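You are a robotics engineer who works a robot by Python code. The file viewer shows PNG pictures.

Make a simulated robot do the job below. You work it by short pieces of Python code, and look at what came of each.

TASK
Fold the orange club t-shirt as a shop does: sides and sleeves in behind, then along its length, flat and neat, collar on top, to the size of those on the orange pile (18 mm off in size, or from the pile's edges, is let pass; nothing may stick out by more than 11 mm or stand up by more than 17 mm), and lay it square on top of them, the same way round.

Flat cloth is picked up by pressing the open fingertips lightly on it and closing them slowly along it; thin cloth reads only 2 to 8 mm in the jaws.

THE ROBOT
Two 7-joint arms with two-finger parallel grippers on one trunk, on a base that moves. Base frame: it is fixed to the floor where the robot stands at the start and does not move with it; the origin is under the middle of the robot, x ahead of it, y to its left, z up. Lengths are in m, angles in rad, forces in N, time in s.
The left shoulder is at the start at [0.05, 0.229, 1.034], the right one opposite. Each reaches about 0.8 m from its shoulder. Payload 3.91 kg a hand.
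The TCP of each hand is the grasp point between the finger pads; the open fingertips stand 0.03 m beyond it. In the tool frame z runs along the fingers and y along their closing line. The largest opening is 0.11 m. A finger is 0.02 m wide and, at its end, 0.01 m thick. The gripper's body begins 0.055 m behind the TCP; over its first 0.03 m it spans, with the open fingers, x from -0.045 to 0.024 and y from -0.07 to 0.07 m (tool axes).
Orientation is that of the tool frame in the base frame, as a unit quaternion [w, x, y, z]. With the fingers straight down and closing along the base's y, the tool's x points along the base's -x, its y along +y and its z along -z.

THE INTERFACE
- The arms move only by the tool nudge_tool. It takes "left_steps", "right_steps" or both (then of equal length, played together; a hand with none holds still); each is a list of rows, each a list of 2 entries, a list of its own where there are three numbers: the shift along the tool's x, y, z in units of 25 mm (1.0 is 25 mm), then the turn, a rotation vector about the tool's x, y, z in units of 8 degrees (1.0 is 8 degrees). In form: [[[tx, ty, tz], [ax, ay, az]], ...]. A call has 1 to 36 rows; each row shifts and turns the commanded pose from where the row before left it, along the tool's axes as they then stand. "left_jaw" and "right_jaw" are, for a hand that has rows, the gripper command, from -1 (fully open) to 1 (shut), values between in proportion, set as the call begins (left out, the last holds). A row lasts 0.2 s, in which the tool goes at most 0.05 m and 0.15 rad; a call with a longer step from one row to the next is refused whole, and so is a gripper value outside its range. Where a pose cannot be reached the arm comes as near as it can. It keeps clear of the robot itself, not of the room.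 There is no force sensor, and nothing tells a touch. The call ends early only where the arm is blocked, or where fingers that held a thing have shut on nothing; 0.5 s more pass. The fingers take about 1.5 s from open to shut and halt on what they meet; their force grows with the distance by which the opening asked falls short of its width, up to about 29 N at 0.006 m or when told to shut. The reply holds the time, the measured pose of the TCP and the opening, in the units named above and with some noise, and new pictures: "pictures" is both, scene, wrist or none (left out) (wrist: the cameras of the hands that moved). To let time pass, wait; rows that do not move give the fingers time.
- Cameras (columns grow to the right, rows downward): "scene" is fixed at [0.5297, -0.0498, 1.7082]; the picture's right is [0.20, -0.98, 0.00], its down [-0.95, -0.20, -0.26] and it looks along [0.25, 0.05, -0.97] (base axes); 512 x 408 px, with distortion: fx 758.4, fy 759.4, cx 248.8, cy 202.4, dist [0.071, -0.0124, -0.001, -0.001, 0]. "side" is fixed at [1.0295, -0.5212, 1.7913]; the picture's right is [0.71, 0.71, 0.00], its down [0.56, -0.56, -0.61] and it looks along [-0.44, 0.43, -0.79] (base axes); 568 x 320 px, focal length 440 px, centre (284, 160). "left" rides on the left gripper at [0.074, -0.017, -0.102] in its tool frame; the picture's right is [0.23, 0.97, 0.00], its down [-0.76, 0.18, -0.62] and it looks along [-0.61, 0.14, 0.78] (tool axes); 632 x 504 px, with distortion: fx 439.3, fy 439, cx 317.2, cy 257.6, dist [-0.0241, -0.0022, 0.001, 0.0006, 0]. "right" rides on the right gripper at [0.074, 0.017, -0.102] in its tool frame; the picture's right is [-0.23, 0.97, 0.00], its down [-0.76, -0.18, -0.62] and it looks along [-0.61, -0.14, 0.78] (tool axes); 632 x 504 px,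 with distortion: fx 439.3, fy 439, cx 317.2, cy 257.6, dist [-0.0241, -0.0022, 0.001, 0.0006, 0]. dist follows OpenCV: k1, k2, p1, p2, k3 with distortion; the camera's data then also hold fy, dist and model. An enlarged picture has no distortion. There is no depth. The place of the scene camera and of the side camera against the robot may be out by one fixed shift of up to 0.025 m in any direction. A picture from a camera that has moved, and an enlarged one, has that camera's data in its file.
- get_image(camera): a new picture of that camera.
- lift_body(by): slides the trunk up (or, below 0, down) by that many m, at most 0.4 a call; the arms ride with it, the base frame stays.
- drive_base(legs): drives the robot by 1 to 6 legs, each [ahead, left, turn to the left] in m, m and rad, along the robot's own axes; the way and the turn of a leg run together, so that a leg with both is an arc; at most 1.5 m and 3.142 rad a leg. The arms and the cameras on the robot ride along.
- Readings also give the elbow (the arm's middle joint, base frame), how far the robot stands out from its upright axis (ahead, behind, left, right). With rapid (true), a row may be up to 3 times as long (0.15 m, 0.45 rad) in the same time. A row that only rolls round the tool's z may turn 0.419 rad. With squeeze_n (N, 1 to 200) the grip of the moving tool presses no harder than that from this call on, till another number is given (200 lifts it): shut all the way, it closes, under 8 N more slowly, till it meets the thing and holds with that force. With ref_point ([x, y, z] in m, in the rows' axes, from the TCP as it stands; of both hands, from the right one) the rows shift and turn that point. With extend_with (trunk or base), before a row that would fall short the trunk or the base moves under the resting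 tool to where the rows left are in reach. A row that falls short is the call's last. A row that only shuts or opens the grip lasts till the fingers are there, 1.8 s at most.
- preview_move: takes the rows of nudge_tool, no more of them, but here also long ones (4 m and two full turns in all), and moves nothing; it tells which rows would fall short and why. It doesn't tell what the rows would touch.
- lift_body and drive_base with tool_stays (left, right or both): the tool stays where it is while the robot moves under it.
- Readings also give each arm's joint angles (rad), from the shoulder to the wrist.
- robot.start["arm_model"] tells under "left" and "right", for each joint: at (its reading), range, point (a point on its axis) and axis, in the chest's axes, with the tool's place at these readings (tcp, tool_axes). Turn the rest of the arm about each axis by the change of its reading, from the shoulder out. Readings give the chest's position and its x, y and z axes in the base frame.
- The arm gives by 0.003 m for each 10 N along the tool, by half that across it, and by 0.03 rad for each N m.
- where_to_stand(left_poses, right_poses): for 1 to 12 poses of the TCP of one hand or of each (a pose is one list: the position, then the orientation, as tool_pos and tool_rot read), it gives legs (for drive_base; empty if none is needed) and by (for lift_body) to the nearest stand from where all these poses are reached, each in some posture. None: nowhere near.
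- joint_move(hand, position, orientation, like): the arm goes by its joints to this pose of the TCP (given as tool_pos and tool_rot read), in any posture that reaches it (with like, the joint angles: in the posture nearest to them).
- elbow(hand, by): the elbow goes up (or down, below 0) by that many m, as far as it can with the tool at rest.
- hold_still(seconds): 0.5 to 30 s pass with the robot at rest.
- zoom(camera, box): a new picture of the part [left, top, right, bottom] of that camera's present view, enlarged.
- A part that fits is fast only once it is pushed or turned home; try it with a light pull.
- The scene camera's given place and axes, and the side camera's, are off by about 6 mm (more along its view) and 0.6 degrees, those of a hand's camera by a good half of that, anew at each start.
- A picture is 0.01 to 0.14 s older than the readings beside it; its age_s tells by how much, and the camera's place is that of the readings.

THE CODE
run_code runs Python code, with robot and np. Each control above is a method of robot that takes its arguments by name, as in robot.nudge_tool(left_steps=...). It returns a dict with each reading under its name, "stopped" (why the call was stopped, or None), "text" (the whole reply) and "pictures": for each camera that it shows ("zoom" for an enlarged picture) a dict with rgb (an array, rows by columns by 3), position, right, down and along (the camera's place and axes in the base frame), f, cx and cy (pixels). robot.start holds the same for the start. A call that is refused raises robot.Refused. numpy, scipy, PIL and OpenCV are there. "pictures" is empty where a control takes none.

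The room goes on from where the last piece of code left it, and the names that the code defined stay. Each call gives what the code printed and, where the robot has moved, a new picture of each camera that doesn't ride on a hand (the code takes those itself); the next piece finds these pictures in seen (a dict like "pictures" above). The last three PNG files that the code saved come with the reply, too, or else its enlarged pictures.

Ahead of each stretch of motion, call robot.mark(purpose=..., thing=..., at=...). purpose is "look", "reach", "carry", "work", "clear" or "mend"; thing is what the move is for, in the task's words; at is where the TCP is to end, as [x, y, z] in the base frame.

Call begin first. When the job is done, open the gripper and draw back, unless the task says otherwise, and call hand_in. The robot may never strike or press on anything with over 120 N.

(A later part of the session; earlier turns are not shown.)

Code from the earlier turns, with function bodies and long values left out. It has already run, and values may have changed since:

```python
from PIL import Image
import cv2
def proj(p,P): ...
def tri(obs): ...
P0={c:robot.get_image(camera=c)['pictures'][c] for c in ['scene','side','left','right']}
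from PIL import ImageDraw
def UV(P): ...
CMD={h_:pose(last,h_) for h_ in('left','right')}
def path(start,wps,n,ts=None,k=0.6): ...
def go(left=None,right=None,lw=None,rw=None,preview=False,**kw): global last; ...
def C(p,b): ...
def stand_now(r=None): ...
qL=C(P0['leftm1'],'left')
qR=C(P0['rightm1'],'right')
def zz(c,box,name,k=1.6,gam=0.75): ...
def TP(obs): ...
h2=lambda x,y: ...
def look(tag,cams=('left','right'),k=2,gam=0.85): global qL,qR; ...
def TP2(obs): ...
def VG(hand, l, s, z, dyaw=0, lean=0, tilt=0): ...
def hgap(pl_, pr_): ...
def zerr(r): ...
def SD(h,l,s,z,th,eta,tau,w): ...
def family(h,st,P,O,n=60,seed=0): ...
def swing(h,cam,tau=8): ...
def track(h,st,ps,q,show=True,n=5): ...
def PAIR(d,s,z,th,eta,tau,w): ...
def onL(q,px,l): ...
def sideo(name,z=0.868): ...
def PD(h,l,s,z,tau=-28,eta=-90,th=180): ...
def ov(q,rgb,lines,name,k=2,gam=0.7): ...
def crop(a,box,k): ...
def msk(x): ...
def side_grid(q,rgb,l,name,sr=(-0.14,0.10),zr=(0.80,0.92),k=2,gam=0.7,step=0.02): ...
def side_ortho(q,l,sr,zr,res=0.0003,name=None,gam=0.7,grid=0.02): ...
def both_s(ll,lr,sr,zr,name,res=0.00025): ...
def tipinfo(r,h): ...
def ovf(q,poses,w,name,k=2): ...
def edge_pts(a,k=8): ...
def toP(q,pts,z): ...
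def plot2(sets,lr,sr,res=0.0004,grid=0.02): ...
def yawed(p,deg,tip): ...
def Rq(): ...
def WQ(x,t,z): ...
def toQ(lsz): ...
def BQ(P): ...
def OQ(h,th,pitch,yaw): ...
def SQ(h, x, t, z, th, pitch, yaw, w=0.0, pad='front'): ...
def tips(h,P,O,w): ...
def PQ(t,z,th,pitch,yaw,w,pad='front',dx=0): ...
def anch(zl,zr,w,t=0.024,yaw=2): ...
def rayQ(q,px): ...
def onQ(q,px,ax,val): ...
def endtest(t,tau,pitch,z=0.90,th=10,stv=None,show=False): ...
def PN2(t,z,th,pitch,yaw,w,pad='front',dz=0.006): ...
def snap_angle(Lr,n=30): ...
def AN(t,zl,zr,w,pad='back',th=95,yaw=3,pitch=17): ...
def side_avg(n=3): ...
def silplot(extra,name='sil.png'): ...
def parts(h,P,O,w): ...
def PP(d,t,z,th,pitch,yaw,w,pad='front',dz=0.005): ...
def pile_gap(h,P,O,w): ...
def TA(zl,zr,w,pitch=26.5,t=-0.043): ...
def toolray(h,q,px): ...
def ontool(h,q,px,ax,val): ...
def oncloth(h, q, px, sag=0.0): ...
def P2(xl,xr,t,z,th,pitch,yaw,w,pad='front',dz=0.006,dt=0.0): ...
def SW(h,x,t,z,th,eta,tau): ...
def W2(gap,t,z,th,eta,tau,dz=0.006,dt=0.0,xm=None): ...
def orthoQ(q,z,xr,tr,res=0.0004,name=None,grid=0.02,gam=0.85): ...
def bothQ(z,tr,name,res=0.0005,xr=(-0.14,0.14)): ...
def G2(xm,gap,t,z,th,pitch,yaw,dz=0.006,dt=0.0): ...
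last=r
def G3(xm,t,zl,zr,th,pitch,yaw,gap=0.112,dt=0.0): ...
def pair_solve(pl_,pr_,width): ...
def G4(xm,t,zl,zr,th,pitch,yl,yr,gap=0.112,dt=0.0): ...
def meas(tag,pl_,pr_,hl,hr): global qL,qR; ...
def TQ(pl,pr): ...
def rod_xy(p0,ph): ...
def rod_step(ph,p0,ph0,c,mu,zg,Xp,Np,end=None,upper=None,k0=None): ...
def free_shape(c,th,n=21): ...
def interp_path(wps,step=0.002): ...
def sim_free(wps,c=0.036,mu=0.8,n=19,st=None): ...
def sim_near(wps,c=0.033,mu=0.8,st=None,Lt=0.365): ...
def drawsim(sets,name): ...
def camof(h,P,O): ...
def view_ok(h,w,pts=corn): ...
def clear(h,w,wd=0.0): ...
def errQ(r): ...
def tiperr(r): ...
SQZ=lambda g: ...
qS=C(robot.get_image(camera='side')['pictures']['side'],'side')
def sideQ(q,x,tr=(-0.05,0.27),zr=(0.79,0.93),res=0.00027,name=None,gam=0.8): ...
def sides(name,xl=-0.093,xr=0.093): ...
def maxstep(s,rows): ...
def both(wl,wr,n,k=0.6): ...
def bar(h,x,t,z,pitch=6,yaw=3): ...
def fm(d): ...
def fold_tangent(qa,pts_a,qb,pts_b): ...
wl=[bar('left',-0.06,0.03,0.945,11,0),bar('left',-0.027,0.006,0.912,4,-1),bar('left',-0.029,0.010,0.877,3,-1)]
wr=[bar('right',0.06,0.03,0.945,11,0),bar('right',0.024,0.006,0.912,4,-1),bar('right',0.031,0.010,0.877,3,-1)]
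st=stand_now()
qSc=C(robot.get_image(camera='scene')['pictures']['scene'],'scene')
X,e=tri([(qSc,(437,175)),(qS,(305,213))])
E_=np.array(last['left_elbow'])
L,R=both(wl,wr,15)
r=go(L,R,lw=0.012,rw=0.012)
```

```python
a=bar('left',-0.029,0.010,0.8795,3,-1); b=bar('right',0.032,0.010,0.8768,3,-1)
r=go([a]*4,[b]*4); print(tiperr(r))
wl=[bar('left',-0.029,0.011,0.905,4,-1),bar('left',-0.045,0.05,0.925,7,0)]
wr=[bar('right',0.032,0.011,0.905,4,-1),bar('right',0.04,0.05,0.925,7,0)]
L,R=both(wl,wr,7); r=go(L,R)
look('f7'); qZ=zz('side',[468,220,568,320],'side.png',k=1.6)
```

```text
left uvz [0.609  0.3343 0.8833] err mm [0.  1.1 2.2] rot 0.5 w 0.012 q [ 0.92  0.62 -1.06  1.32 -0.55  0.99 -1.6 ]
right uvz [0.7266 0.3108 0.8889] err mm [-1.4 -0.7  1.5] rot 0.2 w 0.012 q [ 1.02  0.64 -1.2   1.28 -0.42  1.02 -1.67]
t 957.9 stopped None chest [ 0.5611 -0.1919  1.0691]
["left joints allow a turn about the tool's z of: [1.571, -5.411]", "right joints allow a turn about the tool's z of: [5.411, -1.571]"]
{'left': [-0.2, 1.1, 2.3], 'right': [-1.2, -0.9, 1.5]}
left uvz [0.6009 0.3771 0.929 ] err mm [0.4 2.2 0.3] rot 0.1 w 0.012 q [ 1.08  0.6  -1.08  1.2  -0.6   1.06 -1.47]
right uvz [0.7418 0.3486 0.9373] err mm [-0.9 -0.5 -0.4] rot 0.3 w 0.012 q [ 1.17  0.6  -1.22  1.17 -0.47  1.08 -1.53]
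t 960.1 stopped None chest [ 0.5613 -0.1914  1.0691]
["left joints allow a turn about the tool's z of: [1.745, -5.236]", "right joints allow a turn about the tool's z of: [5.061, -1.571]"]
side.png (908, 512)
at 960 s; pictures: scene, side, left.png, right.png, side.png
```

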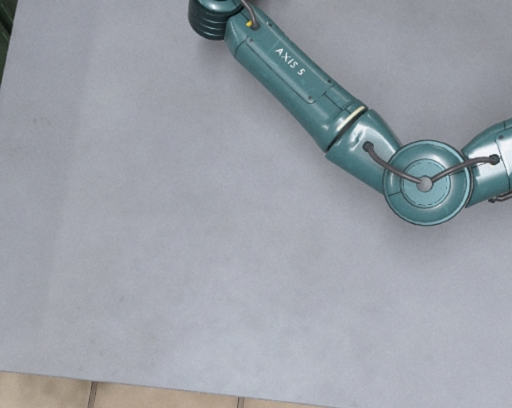

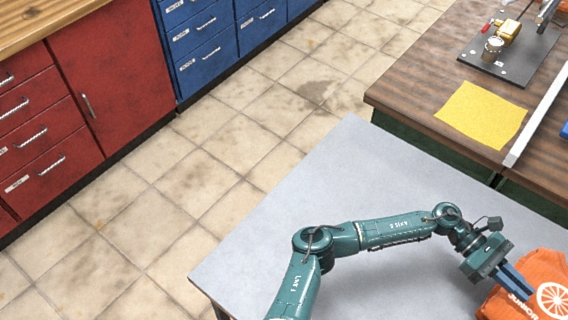

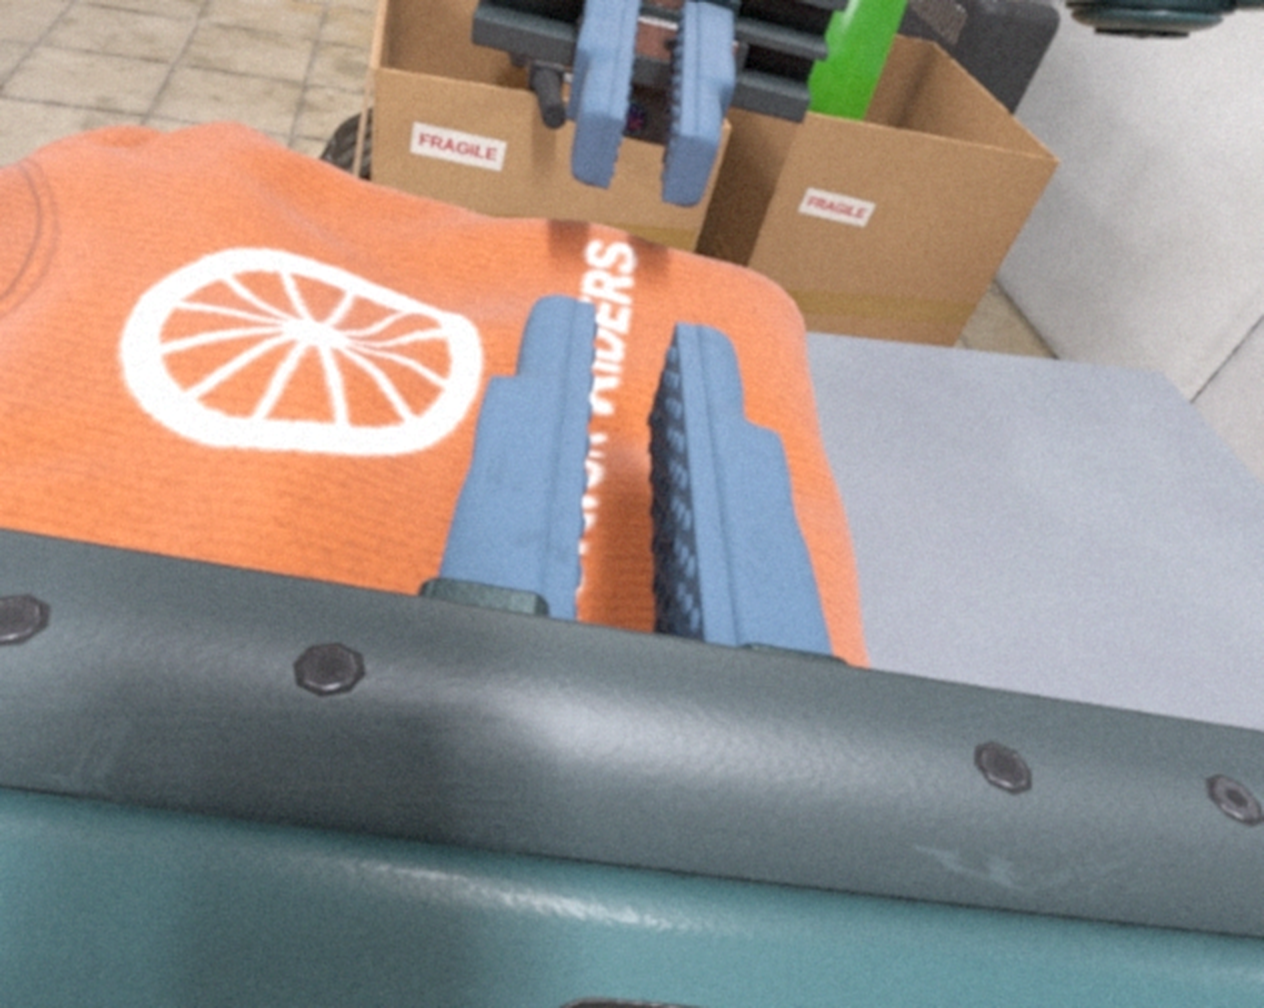

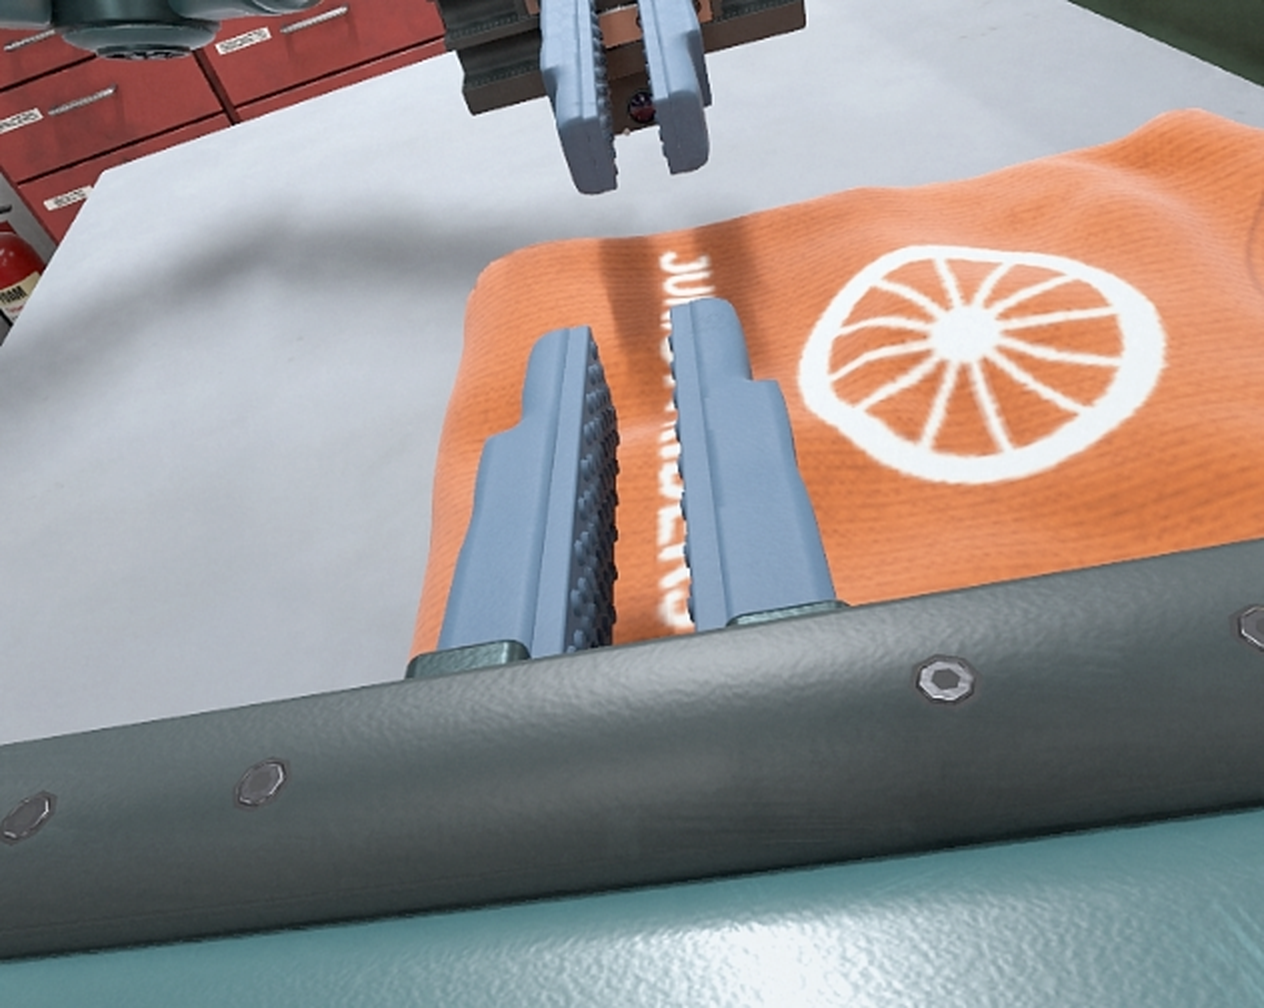

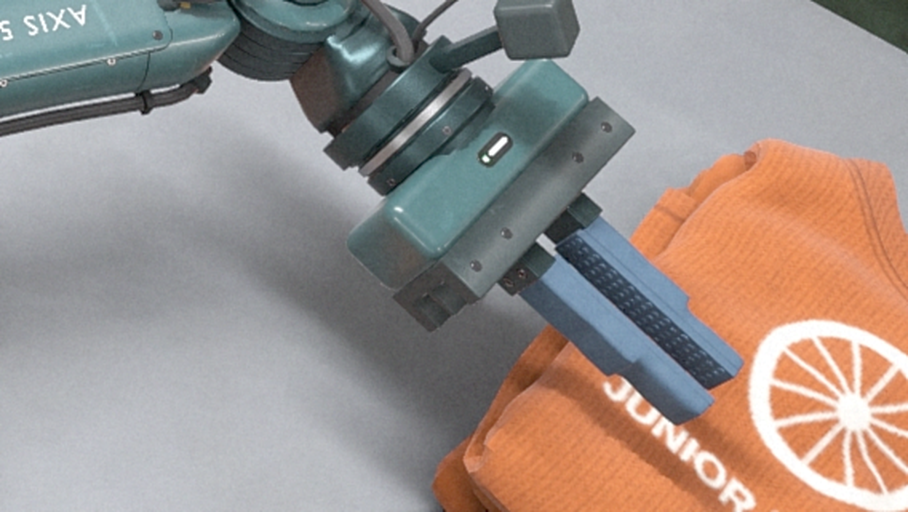

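```python
wl=[bar('left',-0.028,0.058,0.903,6,0),bar('left',-0.029,0.060,0.8775,6,0)]
wr=[bar('right',0.024,0.058,0.903,5,0),bar('right',0.031,0.060,0.8775,5,0)]
for a,b in zip(wl,wr): print(fm(clear('left',a,0.01)),fm(clear('right',b,0.01)))
L,R=both(wl,wr,8); robot.mark(purpose='work',thing='orange club t-shirt: press it flat',at=wr[-1][0].round(3).tolist())
r=go(L,R); print(tiperr(r))
look('f8'); qZ=zz('side',[468,220,568,320],'side.png',k=1.6)
```

```text
{'cam_z': 0.973, 'body_x': 0.11, 'body_z': 0.867, 'fin_x': 0.027, 'fin_z': 0.893} {'cam_z': 0.98, 'body_x': 0.107, 'body_z': 0.875, 'fin_x': 0.0231, 'fin_z': 0.902}
{'cam_z': 0.948, 'body_x': 0.111, 'body_z': 0.842, 'fin_x': 0.028, 'fin_z': 0.868} {'cam_z': 0.954, 'body_x': 0.114, 'body_z': 0.849, 'fin_x': 0.0301, 'fin_z': 0.877}
left uvz [0.6184 0.383  0.8807] err mm [0.4 1.1 0.1] rot 0.2 w 0.012 q [ 1.02  0.5  -1.07  1.05 -0.6   1.1  -1.6 ]
right uvz [0.7339 0.36   0.8899] err mm [-1.8 -0.5  0.8] rot 0.1 w 0.012 q [ 1.11  0.51 -1.22  1.01 -0.44  1.13 -1.66]
t 962.1 stopped None chest [ 0.5611 -0.1915  1.0691]
["left joints allow a turn about the tool's z of: [1.571, -5.236]", "right joints allow a turn about the tool's z of: [5.236, -1.571]"]
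{'left': [0.2, 1.1, 0.1], 'right': [-1.7, -0.8, 0.9]}
side.png (908, 512)
at 966 s; pictures: scene, side, left.png, right.png, side.png
```

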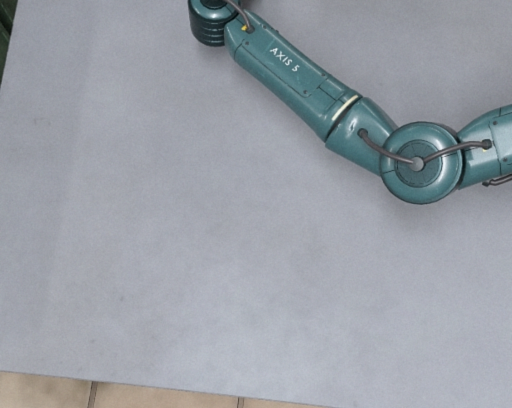

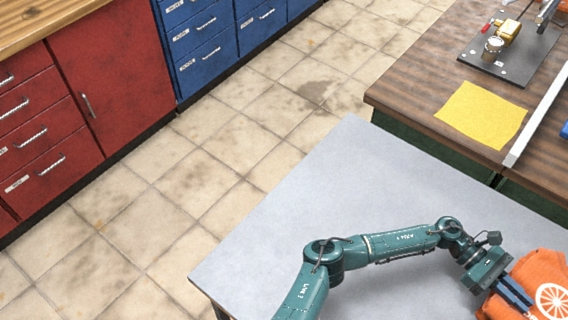

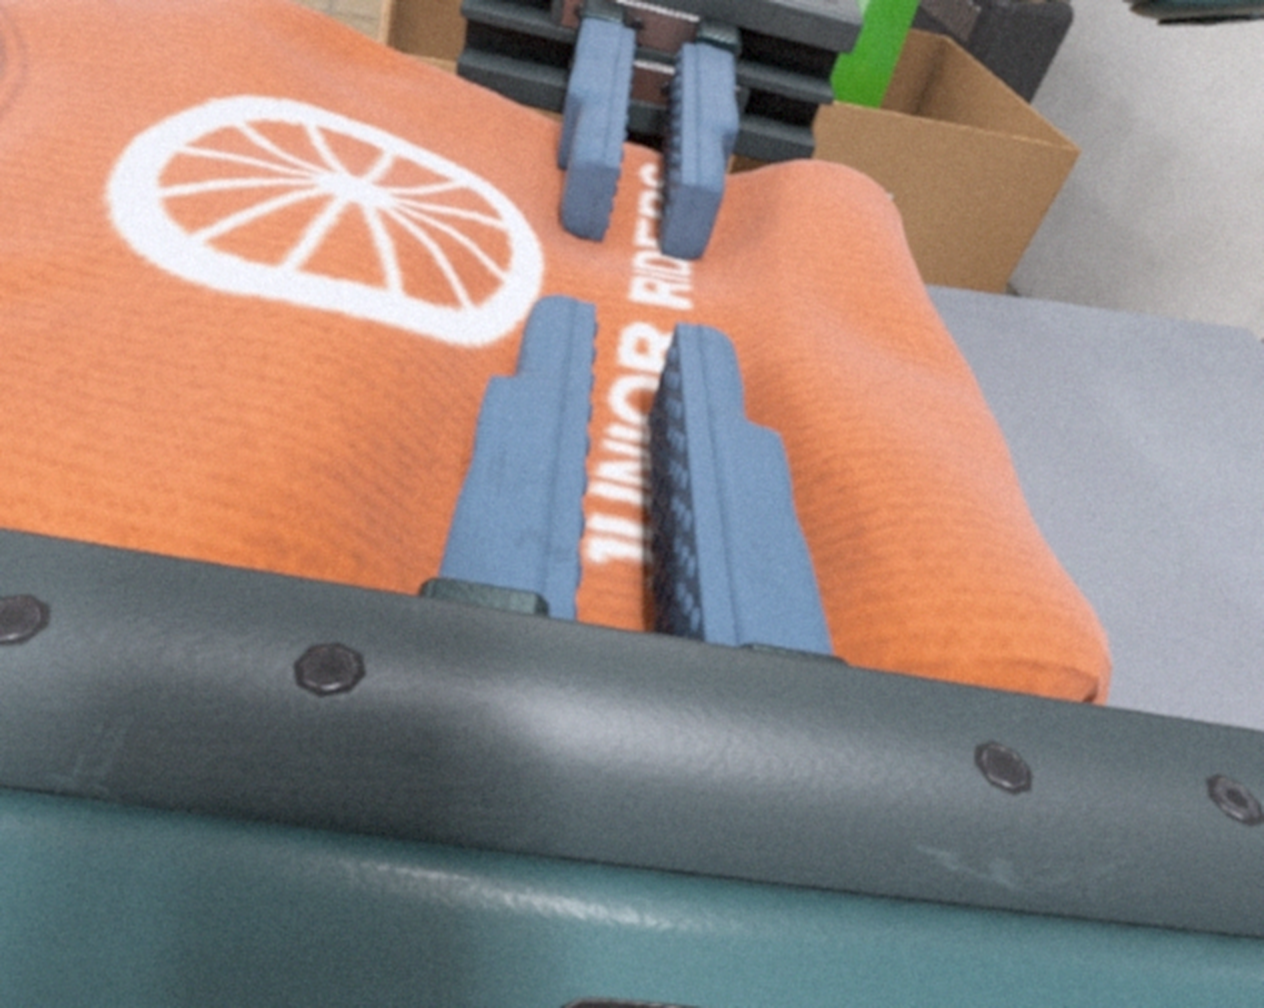

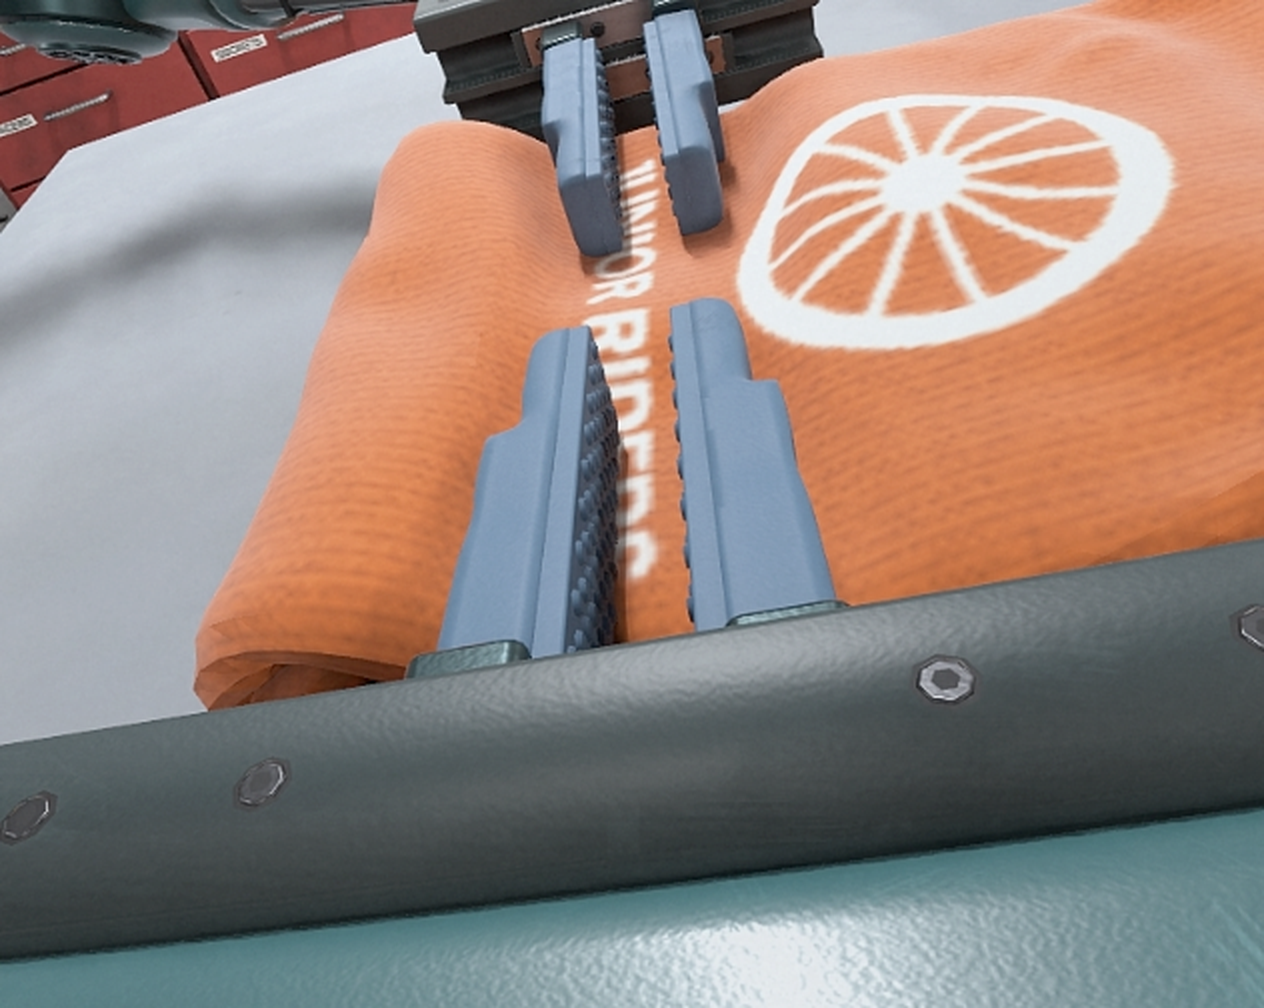

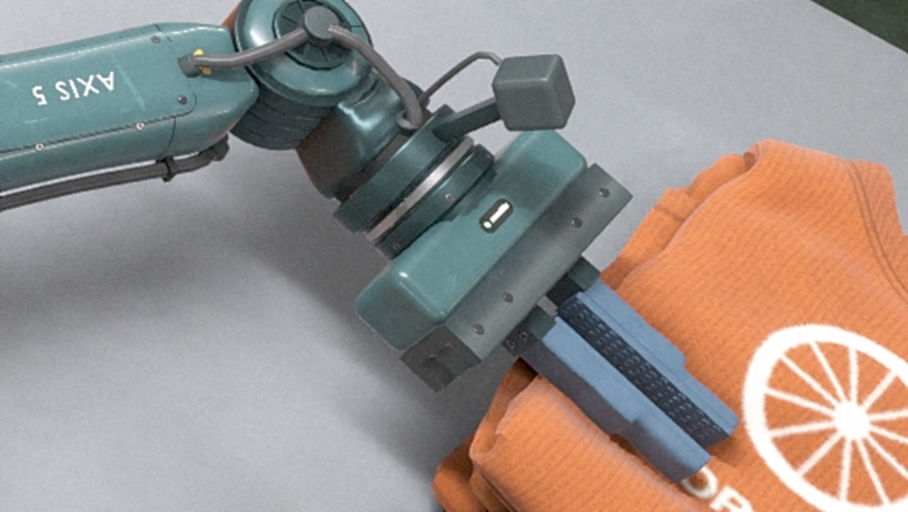

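```python
def tiles(c):
    out=[]
    for box in ([90,0,300,168],[250,0,460,168],[410,0,620,168],[90,140,300,308],[250,140,460,308],[410,140,620,308]):
        out.append(C(robot.zoom(camera=c,box=box)['pictures']['zoom'],c))
    return out
wl=[bar('left',-0.03,0.060,0.905,7,0),SQ('left',-0.135,0.075,0.96,270,21,6,0,'mid')]
wr=[bar('right',0.032,0.060,0.905,6,0),SQ('right',0.135,0.075,0.968,270,21,10,0,'mid')]
L,R=both(wl,wr,9); robot.mark(purpose='look',thing='orange club t-shirt: size and flatness',at=wr[-1][0].round(3).tolist())
r=go(L,R,lw=0.0,rw=0.0); look('g0',cams=()); TA=tiles('right'); TAl=tiles('left'); qLa,qRa=qL,qR
wl=[SQ('left',-0.135,0.115,0.96,270,21,6,0,'mid')]; wr=[SQ('right',0.135,0.115,0.968,270,21,10,0,'mid')]
L,R=both(wl,wr,4); r=go(L,R); look('g1'); TB=tiles('right'); TBl=tiles('left')
bothQ(0.88,(-0.05,0.28),'o1.png',res=0.0004,xr=(-0.13,0.13)); print(TA[0]['rgb'].shape)
```

```text
left uvz [0.5176 0.4141 0.9705] err mm [-0.2  1.7 -0.3] rot 0.2 w 0.0 q [ 1.29  0.77 -1.18  1.2  -0.71  1.15 -1.27]
right uvz [0.8369 0.3518 0.9782] err mm [-0.7 -0.4 -0.6] rot 0.2 w 0.001 q [ 1.4   0.8  -1.35  1.23 -0.59  1.07 -1.3 ]
t 968.8 stopped None chest [ 0.5613 -0.1913  1.0695]
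["left joints allow a turn about the tool's z of: [1.92, -4.887]", "right joints allow a turn about the tool's z of: [4.887, -1.92]"]
left uvz [0.5257 0.453  0.9707] err mm [ 0.7  1.3 -0.1] rot 0.3 w 0.0 q [ 1.34  0.62 -1.18  0.92 -0.72  1.26 -1.35]
right uvz [0.8438 0.3908 0.9787] err mm [-1.  -0.7 -0.1] rot 0.2 w 0.001 q [ 1.42  0.65 -1.34  0.95 -0.59  1.18 -1.36]
t 970.1 stopped None chest [ 0.5613 -0.1914  1.0695]
["left joints allow a turn about the tool's z of: [1.745, -4.712]", "right joints allow a turn about the tool's z of: [4.887, -1.745]"]
(504, 632, 3)
at 970 s; pictures: scene, side, left.png, right.png, o1.png
```

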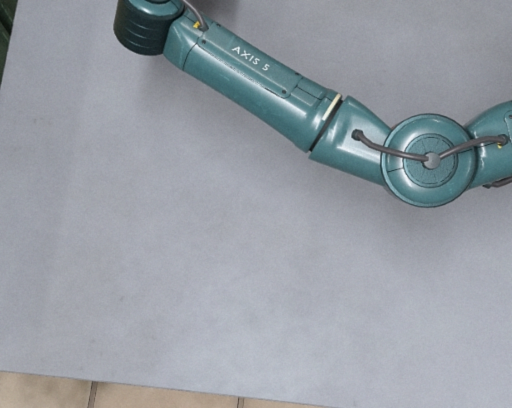

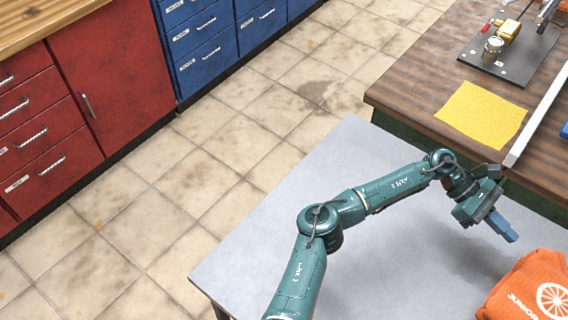

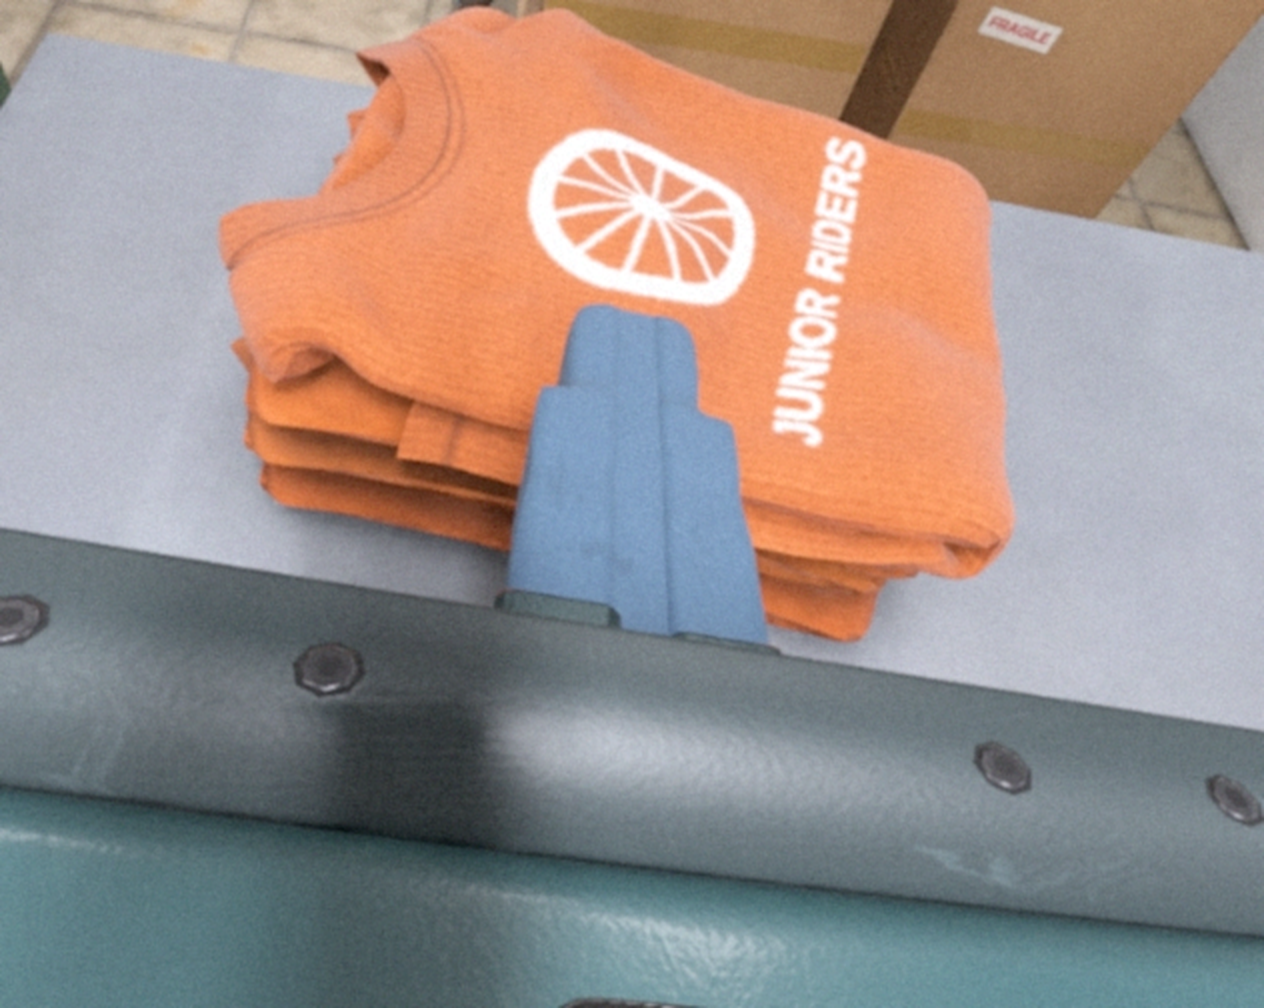

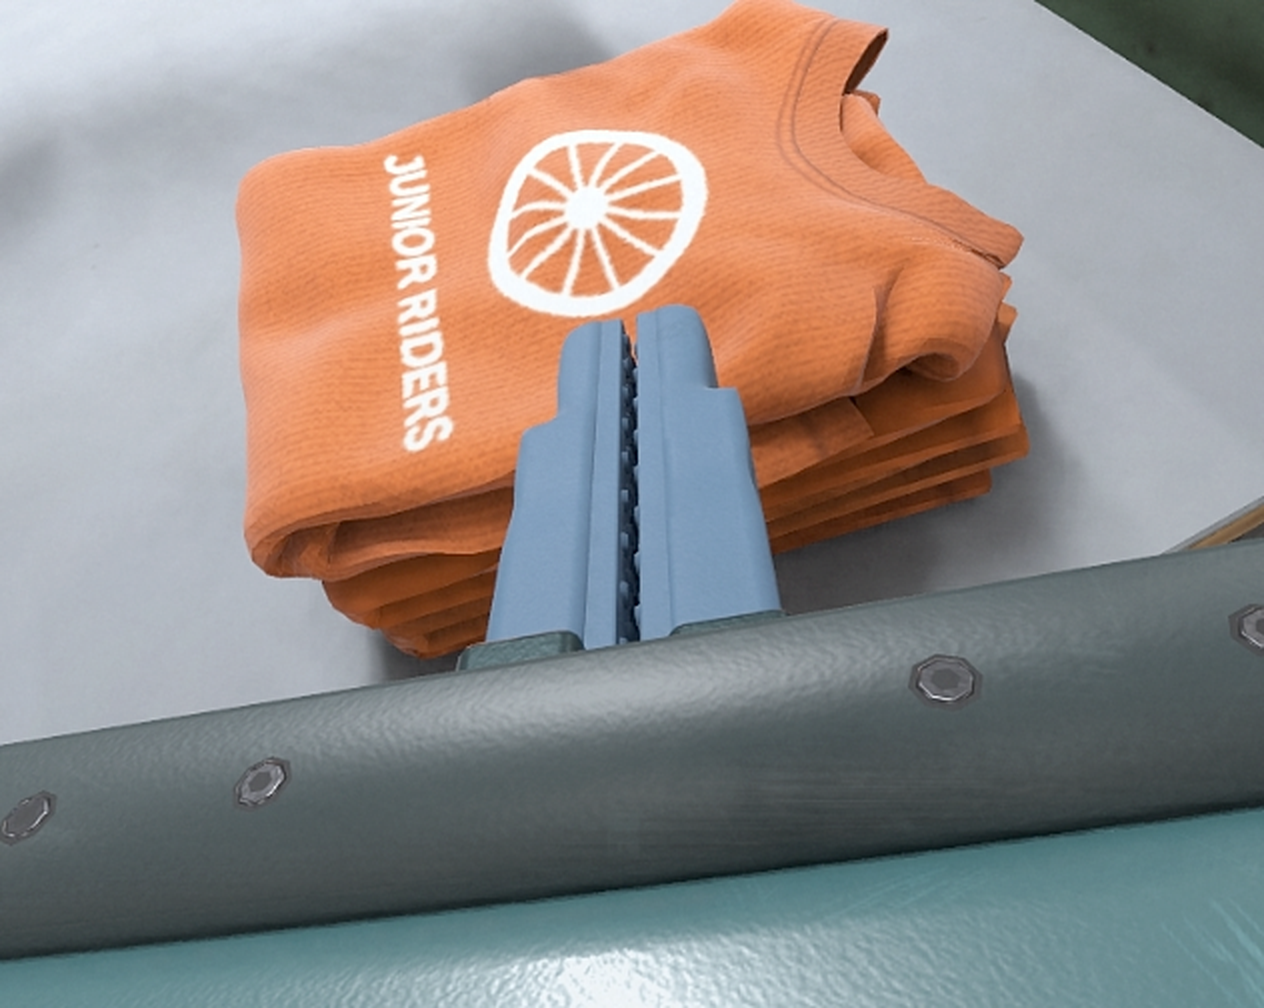

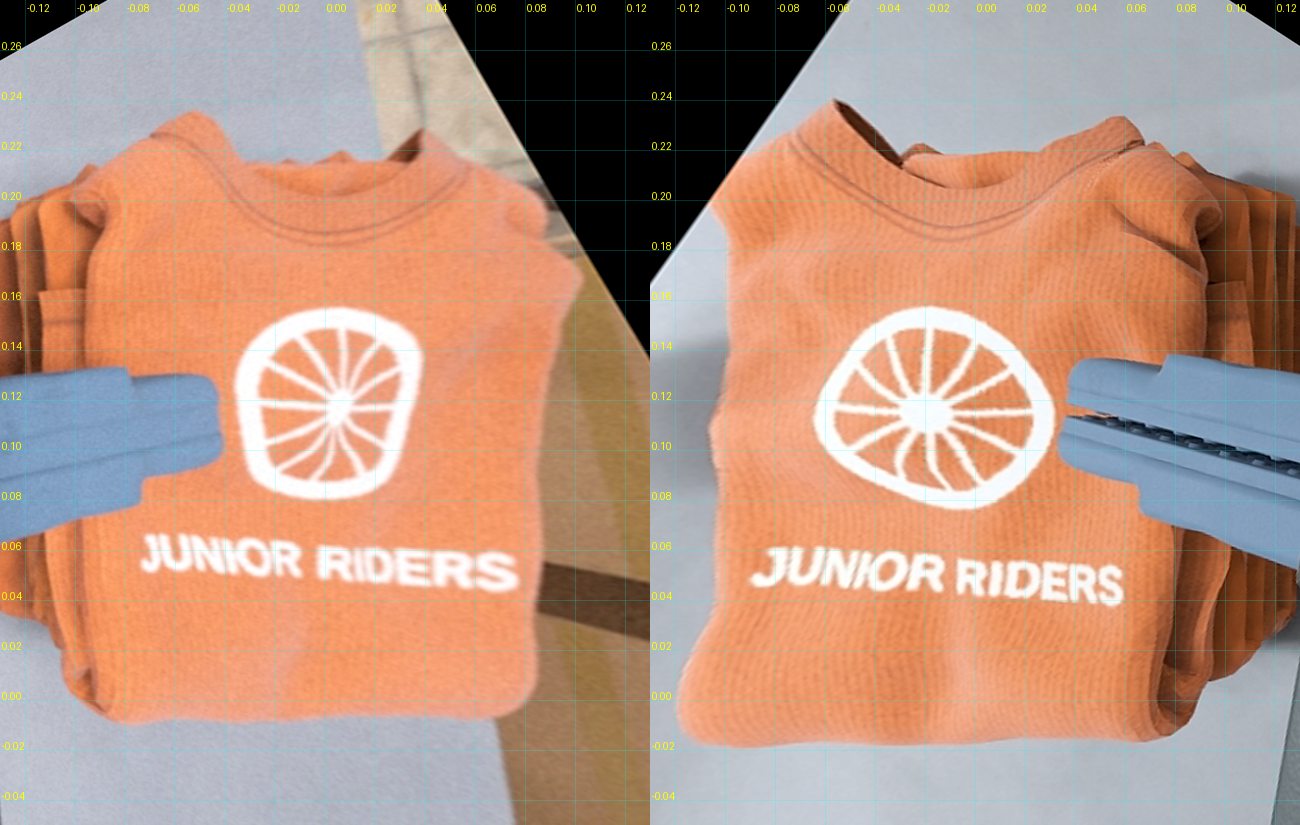

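```python
from scipy import ndimage as ndi
def gridQ(z,xr,tr,res):
    xs=np.arange(xr[0],xr[1],res); ts=np.arange(tr[1],tr[0],-res); T,X=np.meshgrid(ts,xs,indexing='ij')
    o=WQ(0,0,z); ex=WQ(1,0,z)-o; et=WQ(0,1,z)-o
    return o+X.reshape(-1,1)*ex+T.reshape(-1,1)*et,T.shape
def pin(q,P):
    c=(P-np.array(q['position']))@np.array([q['right'],q['down'],q['along']]).T
    return np.c_[q['cx']+q['f']*c[:,0]/c[:,2],q['cy']+q['f']*c[:,1]/c[:,2]]
def prep(TS):
    out=[]
    for q in TS:
        g=np.log(q['rgb'].astype('f4').sum(2)+20); g=cv2.GaussianBlur(g,(0,0),1.0)-cv2.GaussianBlur(g,(0,0),9)
        g=g/np.sqrt(cv2.GaussianBlur(g*g,(0,0),9)+1e-5)
        a=q['rgb'].astype('f4'); m=(a[...,0]>a[...,2]*1.25)|(a.min(2)>215); g[~m]=0
        out.append((q,g))
    return out
def mosaic(PS,P,sh):
    im=np.zeros(sh,'f4'); best=np.full(sh,-1,'f4')
    for q,g in PS:
        p=pin(q,P).astype('f4'); u=p[:,0].reshape(sh); v=p[:,1].reshape(sh)
        d=np.minimum(np.minimum(u,631-u),np.minimum(v,503-v)); s=d>np.maximum(best,0)
        w=cv2.remap(g,u,v,cv2.INTER_LINEAR); im[s]=w[s]; best=np.maximum(best,d)
    return im
def sweep(A,B,zs=np.arange(0.84,0.915,0.001),xr=(-0.115,0.115),tr=(-0.03,0.255),res=0.0004,sig=9):
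    PA,PB=prep(A),prep(B); S=[]
    for z in zs:
        P,sh=gridQ(z,xr,tr,res); a=mosaic(PA,P,sh); b=mosaic(PB,P,sh); f=lambda x:cv2.GaussianBlur(x,(0,0),sig)
        S.append((f(a*b)/np.sqrt(f(a*a)*f(b*b)+0.02))[::5,::5])
    S=np.array(S); return zs[S.argmax(0)],S.max(0),S
print({k:v for k,v in TA[0].items() if k!='rgb'})
Hm,Cf,S_=sweep(TA,TB)
def showH(Hm,Cf,name,thr=0.35,xr=(-0.115,0.115),tr=(-0.03,0.255),lo=0.85,hi=0.905):
    im=cv2.applyColorMap((np.clip((Hm-lo)/(hi-lo),0,1)*255).astype('u1'),cv2.COLORMAP_TURBO)[...,::-1].copy(); im[Cf<thr]=0
    I=Image.fromarray(im).resize((im.shape[1]*7,im.shape[0]*7),Image.NEAREST); d=ImageDraw.Draw(I)
    for t in np.arange(-0.01,0.25,0.015):
        for x in np.arange(-0.09,0.1,0.015):
            i=int((tr[1]-t)/0.002); j=int((x-xr[0])/0.002)
            if Cf[i,j]>thr: d.text((j*7-6,i*7-4),str(int(round(Hm[i,j]*1000))),fill='black')
    for t in np.arange(0,0.25,0.02): d.text((0,(tr[1]-t)/0.002*7-4),f'{t:.2f}',fill='white')
    for x in np.arange(-0.1,0.11,0.02): d.text(((x-xr[0])/0.002*7-10,0),f'{x:.2f}',fill='white')
    I.save(name)
showH(Hm,Cf,'h.png')
for nm,a,b in [('hub',(648,207),(586,207)),('myLtip',(221,217),(888,29)),('myRtip',(358,57),(1023,238)),('S',(846,148),(428,443)),('J',(800,437),(402,163))]:
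    print(nm,TQ(a,b))
```

```text
{'position': array([1.4344166 , 0.04968517, 1.08340183]), 'right': array([ 0.31892714,  0.92238737, -0.21804107]), 'down': array([ 0.78653047, -0.38587303, -0.48205332]), 'along': array([-0.52870888, -0.01788861, -0.8485596 ]), 'f': 1280.4, 'cx': 678.5, 'cy': 766.0, 'age_s': 0.021}
hub (array([-0.007 ,  0.1164,  0.8899]), [0.0014, 0.0014])
myLtip (array([-0.0522,  0.2374,  0.8812]), [0.0021, 0.0021])
myRtip (array([0.0526, 0.236 , 0.8701]), [0.003, 0.003])
S (array([0.0636, 0.0502, 0.8854]), [0.0026, 0.0026])
J (array([-0.0746,  0.0565,  0.8839]), [0.0023, 0.0023])
at 970 s; pictures: h.png
```

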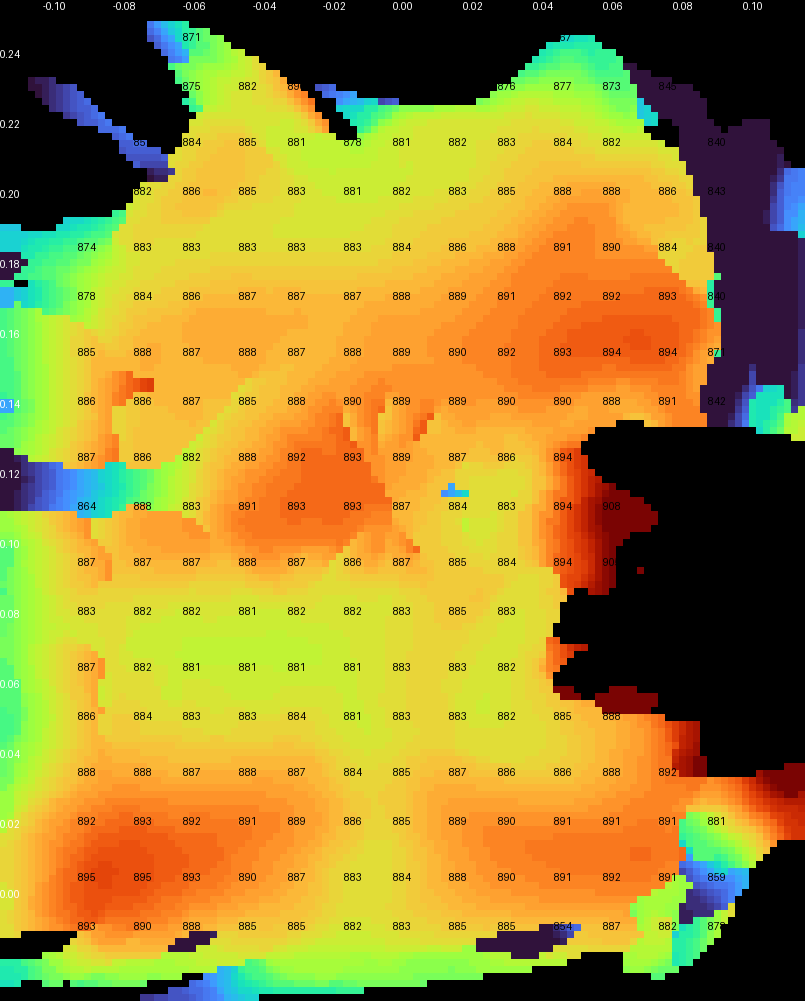

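```python
def T2(obs):
    X,e=tri([(C(P0[c+tag],c),h2(*p)) for c,tag,p in obs]); return BQ(X).round(4),e
print('hem L',T2([('left','e4',(895,357)),('left','f1',(342,441))]), T2([('left','e4',(895,357)),('left','g1',(398,459))]))
print('hem R',T2([('right','e4',(437,385)),('right','f1',(902,402))]),T2([('right','e4',(437,385)),('right','g1',(875,434))]))
print('pile L',T2([('left','e4',(1027,350)),('left','g1',(262,420))]))
print('pile R',T2([('right','e4',(318,376)),('right','g1',(1005,388))]))
def mos_rgb(TS,z,xr,tr,res=0.00025):
    P,sh=gridQ(z,xr,tr,res); im=np.zeros(sh+(3,),'u1'); best=np.full(sh,-1,'f4')
    for q in TS:
        p=pin(q,P).astype('f4'); u=p[:,0].reshape(sh); v=p[:,1].reshape(sh)
        d=np.minimum(np.minimum(u,631-u),np.minimum(v,503-v)); s=d>np.maximum(best,0)
        w=cv2.remap(q['rgb'],u,v,cv2.INTER_LINEAR); im[s]=w[s]; best=np.maximum(best,d)
    I=Image.fromarray((255*(im/255.)**0.9).astype('u1')); d=ImageDraw.Draw(I,'RGBA')
    for g in np.arange(np.ceil(tr[0]/0.02)*0.02,tr[1],0.02):
        r=(tr[1]-g)/res; d.line([(0,r),(I.width,r)],fill=(0,255,255,50)); d.text((2,r-10),f'{g:.2f}',fill=(255,255,0,255))
    for g in np.arange(np.ceil(xr[0]/0.01)*0.01,xr[1],0.01):
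        r=(g-xr[0])/res; d.line([(r,0),(r,I.height)],fill=(0,255,255,60)); d.text((r+2,2),f'{g:.2f}',fill=(0,0,0,255))
    return I
def hcat(ims,name):
    c=Image.new('RGB',(sum(i.width for i in ims),max(i.height for i in ims))); x0=0
    for i in ims: c.paste(i,(x0,0)); x0+=i.width
    c.save(name)
hcat([mos_rgb(TAl,0.856,(-0.13,-0.055),(-0.03,0.25)),mos_rgb(TBl,0.856,(-0.13,-0.055),(-0.03,0.25)),mos_rgb(TA,0.866,(0.055,0.13),(-0.03,0.25)),mos_rgb(TB,0.866,(0.055,0.13),(-0.03,0.25))],'o1.png')
```

```text
hem L (array([-0.1013,  0.1663,  0.8593]), [0.0009, 0.0009]) (array([-0.1018,  0.1663,  0.8593]), [0.0012, 0.0012])
hem R (array([0.1014, 0.1692, 0.872 ]), [0.0001, 0.0001]) (array([0.1019, 0.1698, 0.8719]), [0.0008, 0.0008])
pile L (array([-0.0923,  0.2124,  0.8436]), [0.0002, 0.0002])
pile R (array([0.0923, 0.2153, 0.8564]), [0.0002, 0.0002])
at 970 s; pictures: o1.png
```

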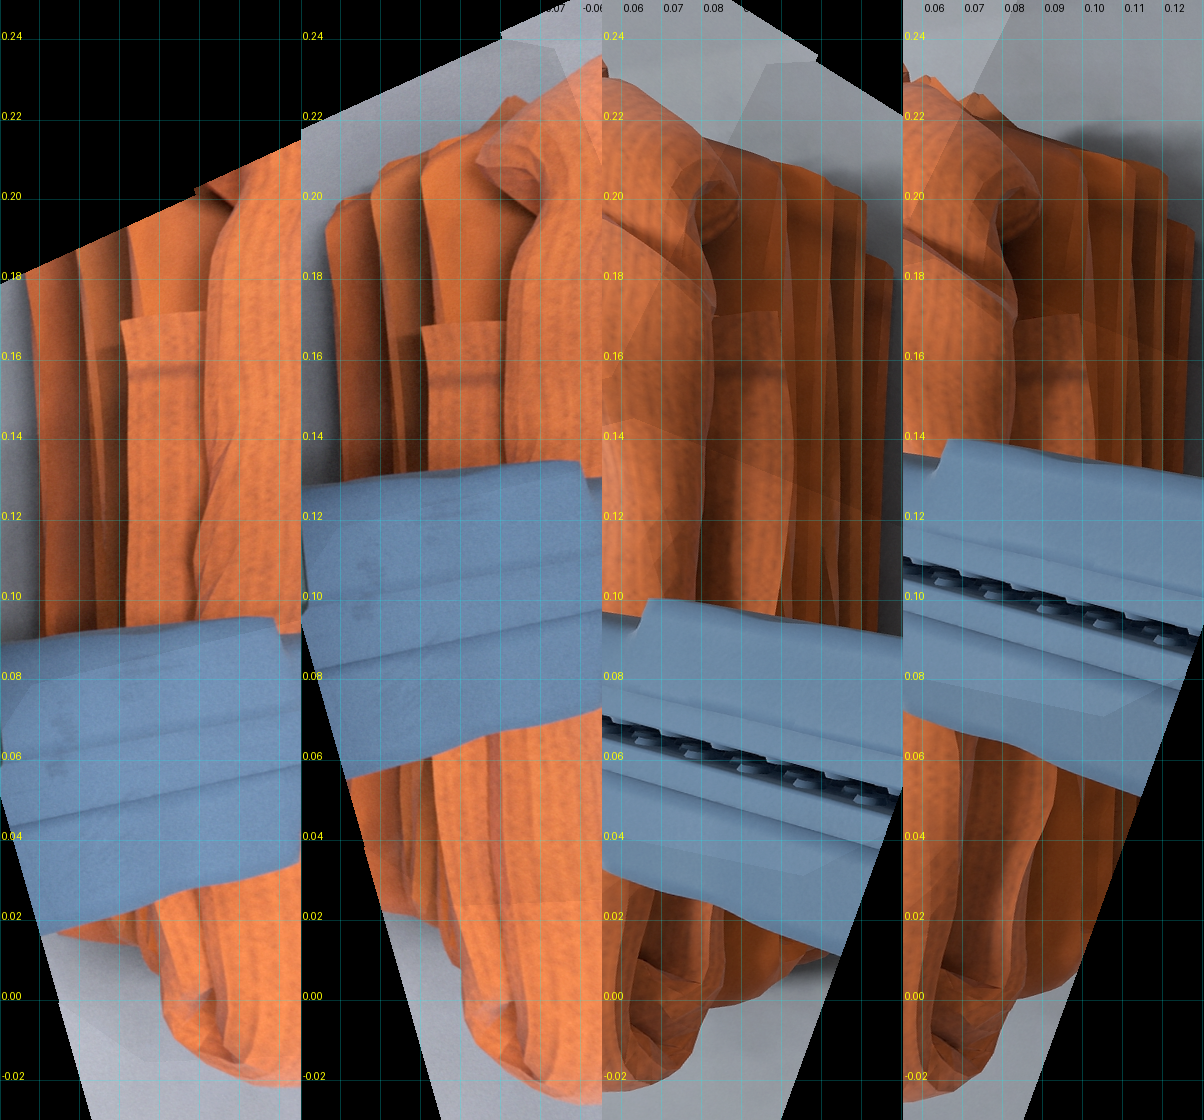

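```python
st=stand_now()
for h,s,t,ys in(('left',-1,0.12,(0,3,6)),('right',1,0.14,(6,10,14,18))):
    for y in ys:
        ps=[CMD[h],bar(h,s*0.125,t,0.90,8,y),bar(h,s*0.118,t,0.867,3,y),bar(h,s*0.088,t,0.867,3,y)]
        print(h,y); track(h,st,ps,np.array(last[h+'_joint angles']))
```

```text
left 0
     0.0 [ 1.24  0.38 -1.08  0.42 -0.59  1.53 -1.71] elb [0.31 0.2  0.98]
     0.006 [ 1.22  0.23 -1.05  0.13 -0.55  1.65 -1.86] elb [0.35 0.2  0.97]
     0.002 [ 1.22  0.19 -1.06  0.13 -0.55  1.6  -1.86] elb [0.37 0.2  0.97]
left 3
     0.0 [ 1.18  0.46 -1.07  0.61 -0.58  1.4  -1.65] elb [0.28 0.19 0.97]
     0.0 [ 1.15  0.33 -1.03  0.36 -0.54  1.51 -1.8 ] elb [0.32 0.19 0.96]
     0.0 [ 1.13  0.33 -1.04  0.46 -0.54  1.42 -1.78] elb [0.32 0.19 0.95]
left 6
     0.0 [ 1.15  0.52 -1.06  0.74 -0.58  1.29 -1.62] elb [0.26 0.18 0.96]
     0.0 [ 1.09  0.43 -1.02  0.57 -0.53  1.36 -1.75] elb [0.29 0.18 0.94]
     0.0 [ 1.08  0.4  -1.03  0.63 -0.54  1.29 -1.74] elb [0.3  0.18 0.94]
right 6
     0.001 [ 1.33  0.26 -1.23  0.16 -0.46  1.57 -1.76] elb [0.91 0.09 1.  ]
     0.011 [ 1.25  0.23 -1.17  0.13 -0.42  1.57 -1.84] elb [0.91 0.09 0.98]
     0.007 [ 1.24  0.18 -1.16  0.13 -0.44  1.53 -1.84] elb [0.89 0.09 0.98]
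right 10
     0.0 [ 1.25  0.44 -1.21  0.55 -0.45  1.32 -1.67] elb [0.96 0.06 0.99]
     0.0 [ 1.21  0.29 -1.17  0.26 -0.4   1.46 -1.82] elb [0.92 0.08 0.97]
     0.0 [ 1.18  0.31 -1.17  0.42 -0.4   1.34 -1.79] elb [0.93 0.07 0.96]
right 14
     0.0 [ 1.21  0.53 -1.2   0.74 -0.44  1.16 -1.63] elb [0.99 0.04 0.98]
     0.0 [ 1.14  0.44 -1.15  0.59 -0.39  1.24 -1.77] elb [0.96 0.05 0.96]
     0.0 [ 1.13  0.42 -1.16  0.65 -0.39  1.15 -1.75] elb [0.96 0.05 0.95]
right 18
     0.0 [ 1.18  0.59 -1.2   0.88 -0.45  1.02 -1.6 ] elb [1.   0.03 0.97]
     0.0 [ 1.09  0.52 -1.13  0.76 -0.38  1.08 -1.74] elb [0.98 0.03 0.95]
     0.0 [ 1.08  0.49 -1.14  0.81 -0.39  1.01 -1.73] elb [0.97 0.03 0.94]
at 970 s; pictures: none, as the robot has not moved
```

```python
wl=[bar('left',-0.13,0.13,0.90,9,8),bar('left',-0.116,0.133,0.868,3,8)]
wr=[bar('right',0.13,0.135,0.90,9,13),bar('right',0.119,0.14,0.869,3,14)]
L,R=both(wl,wr,9)
L2=path(wl[-1],[bar('left',-0.090,0.133,0.867,3,8)],6); R2=path(wr[-1],[bar('right',0.091,0.14,0.868,3,14)],6)
print(fm(clear('left',L2[-1],0.02)),fm(clear('right',R2[-1],0.016)))
r=go(L+L2,R+R2,preview=True)
if 'every row is in reach' in r['text']:
    robot.mark(purpose='work',thing='orange club t-shirt: tuck the side edges in',at=R2[-1][0].round(3).tolist())
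    r=go(L+L2,R+R2,lw=0.02,rw=0.016); print(tiperr(r))
    look('h1'); qZ=zz('side',[468,220,568,320],'side.png',k=1.6)
```

```text
{'cam_z': 0.93, 'body_x': 0.163, 'body_z': 0.827, 'fin_x': 0.0881, 'fin_z': 0.857} {'cam_z': 0.94, 'body_x': 0.155, 'body_z': 0.837, 'fin_x': 0.0883, 'fin_z': 0.867}
every row is in reach
left uvz [0.5703 0.4621 0.869 ] err mm [-0.1  1.6  0.4] rot 0.3 w 0.02 q [ 1.1   0.36 -1.01  0.53 -0.55  1.3  -1.75]
right uvz [0.8061 0.4209 0.8787] err mm [-0.8 -0.6  0.1] rot 0.3 w 0.0159 q [ 1.12  0.43 -1.14  0.66 -0.42  1.16 -1.74]
t 973.5 stopped None chest [ 0.5613 -0.1914  1.0695]
["left joints allow a turn about the tool's z of: [1.222, -4.887]", "right joints allow a turn about the tool's z of: [5.061, -1.396]"]
{'left': [-0.4, 1.6, 0.3], 'right': [-0.7, -0.8, -0.0]}
side.png (908, 512)
at 974 s; pictures: scene, side, left.png, right.png, side.png
```

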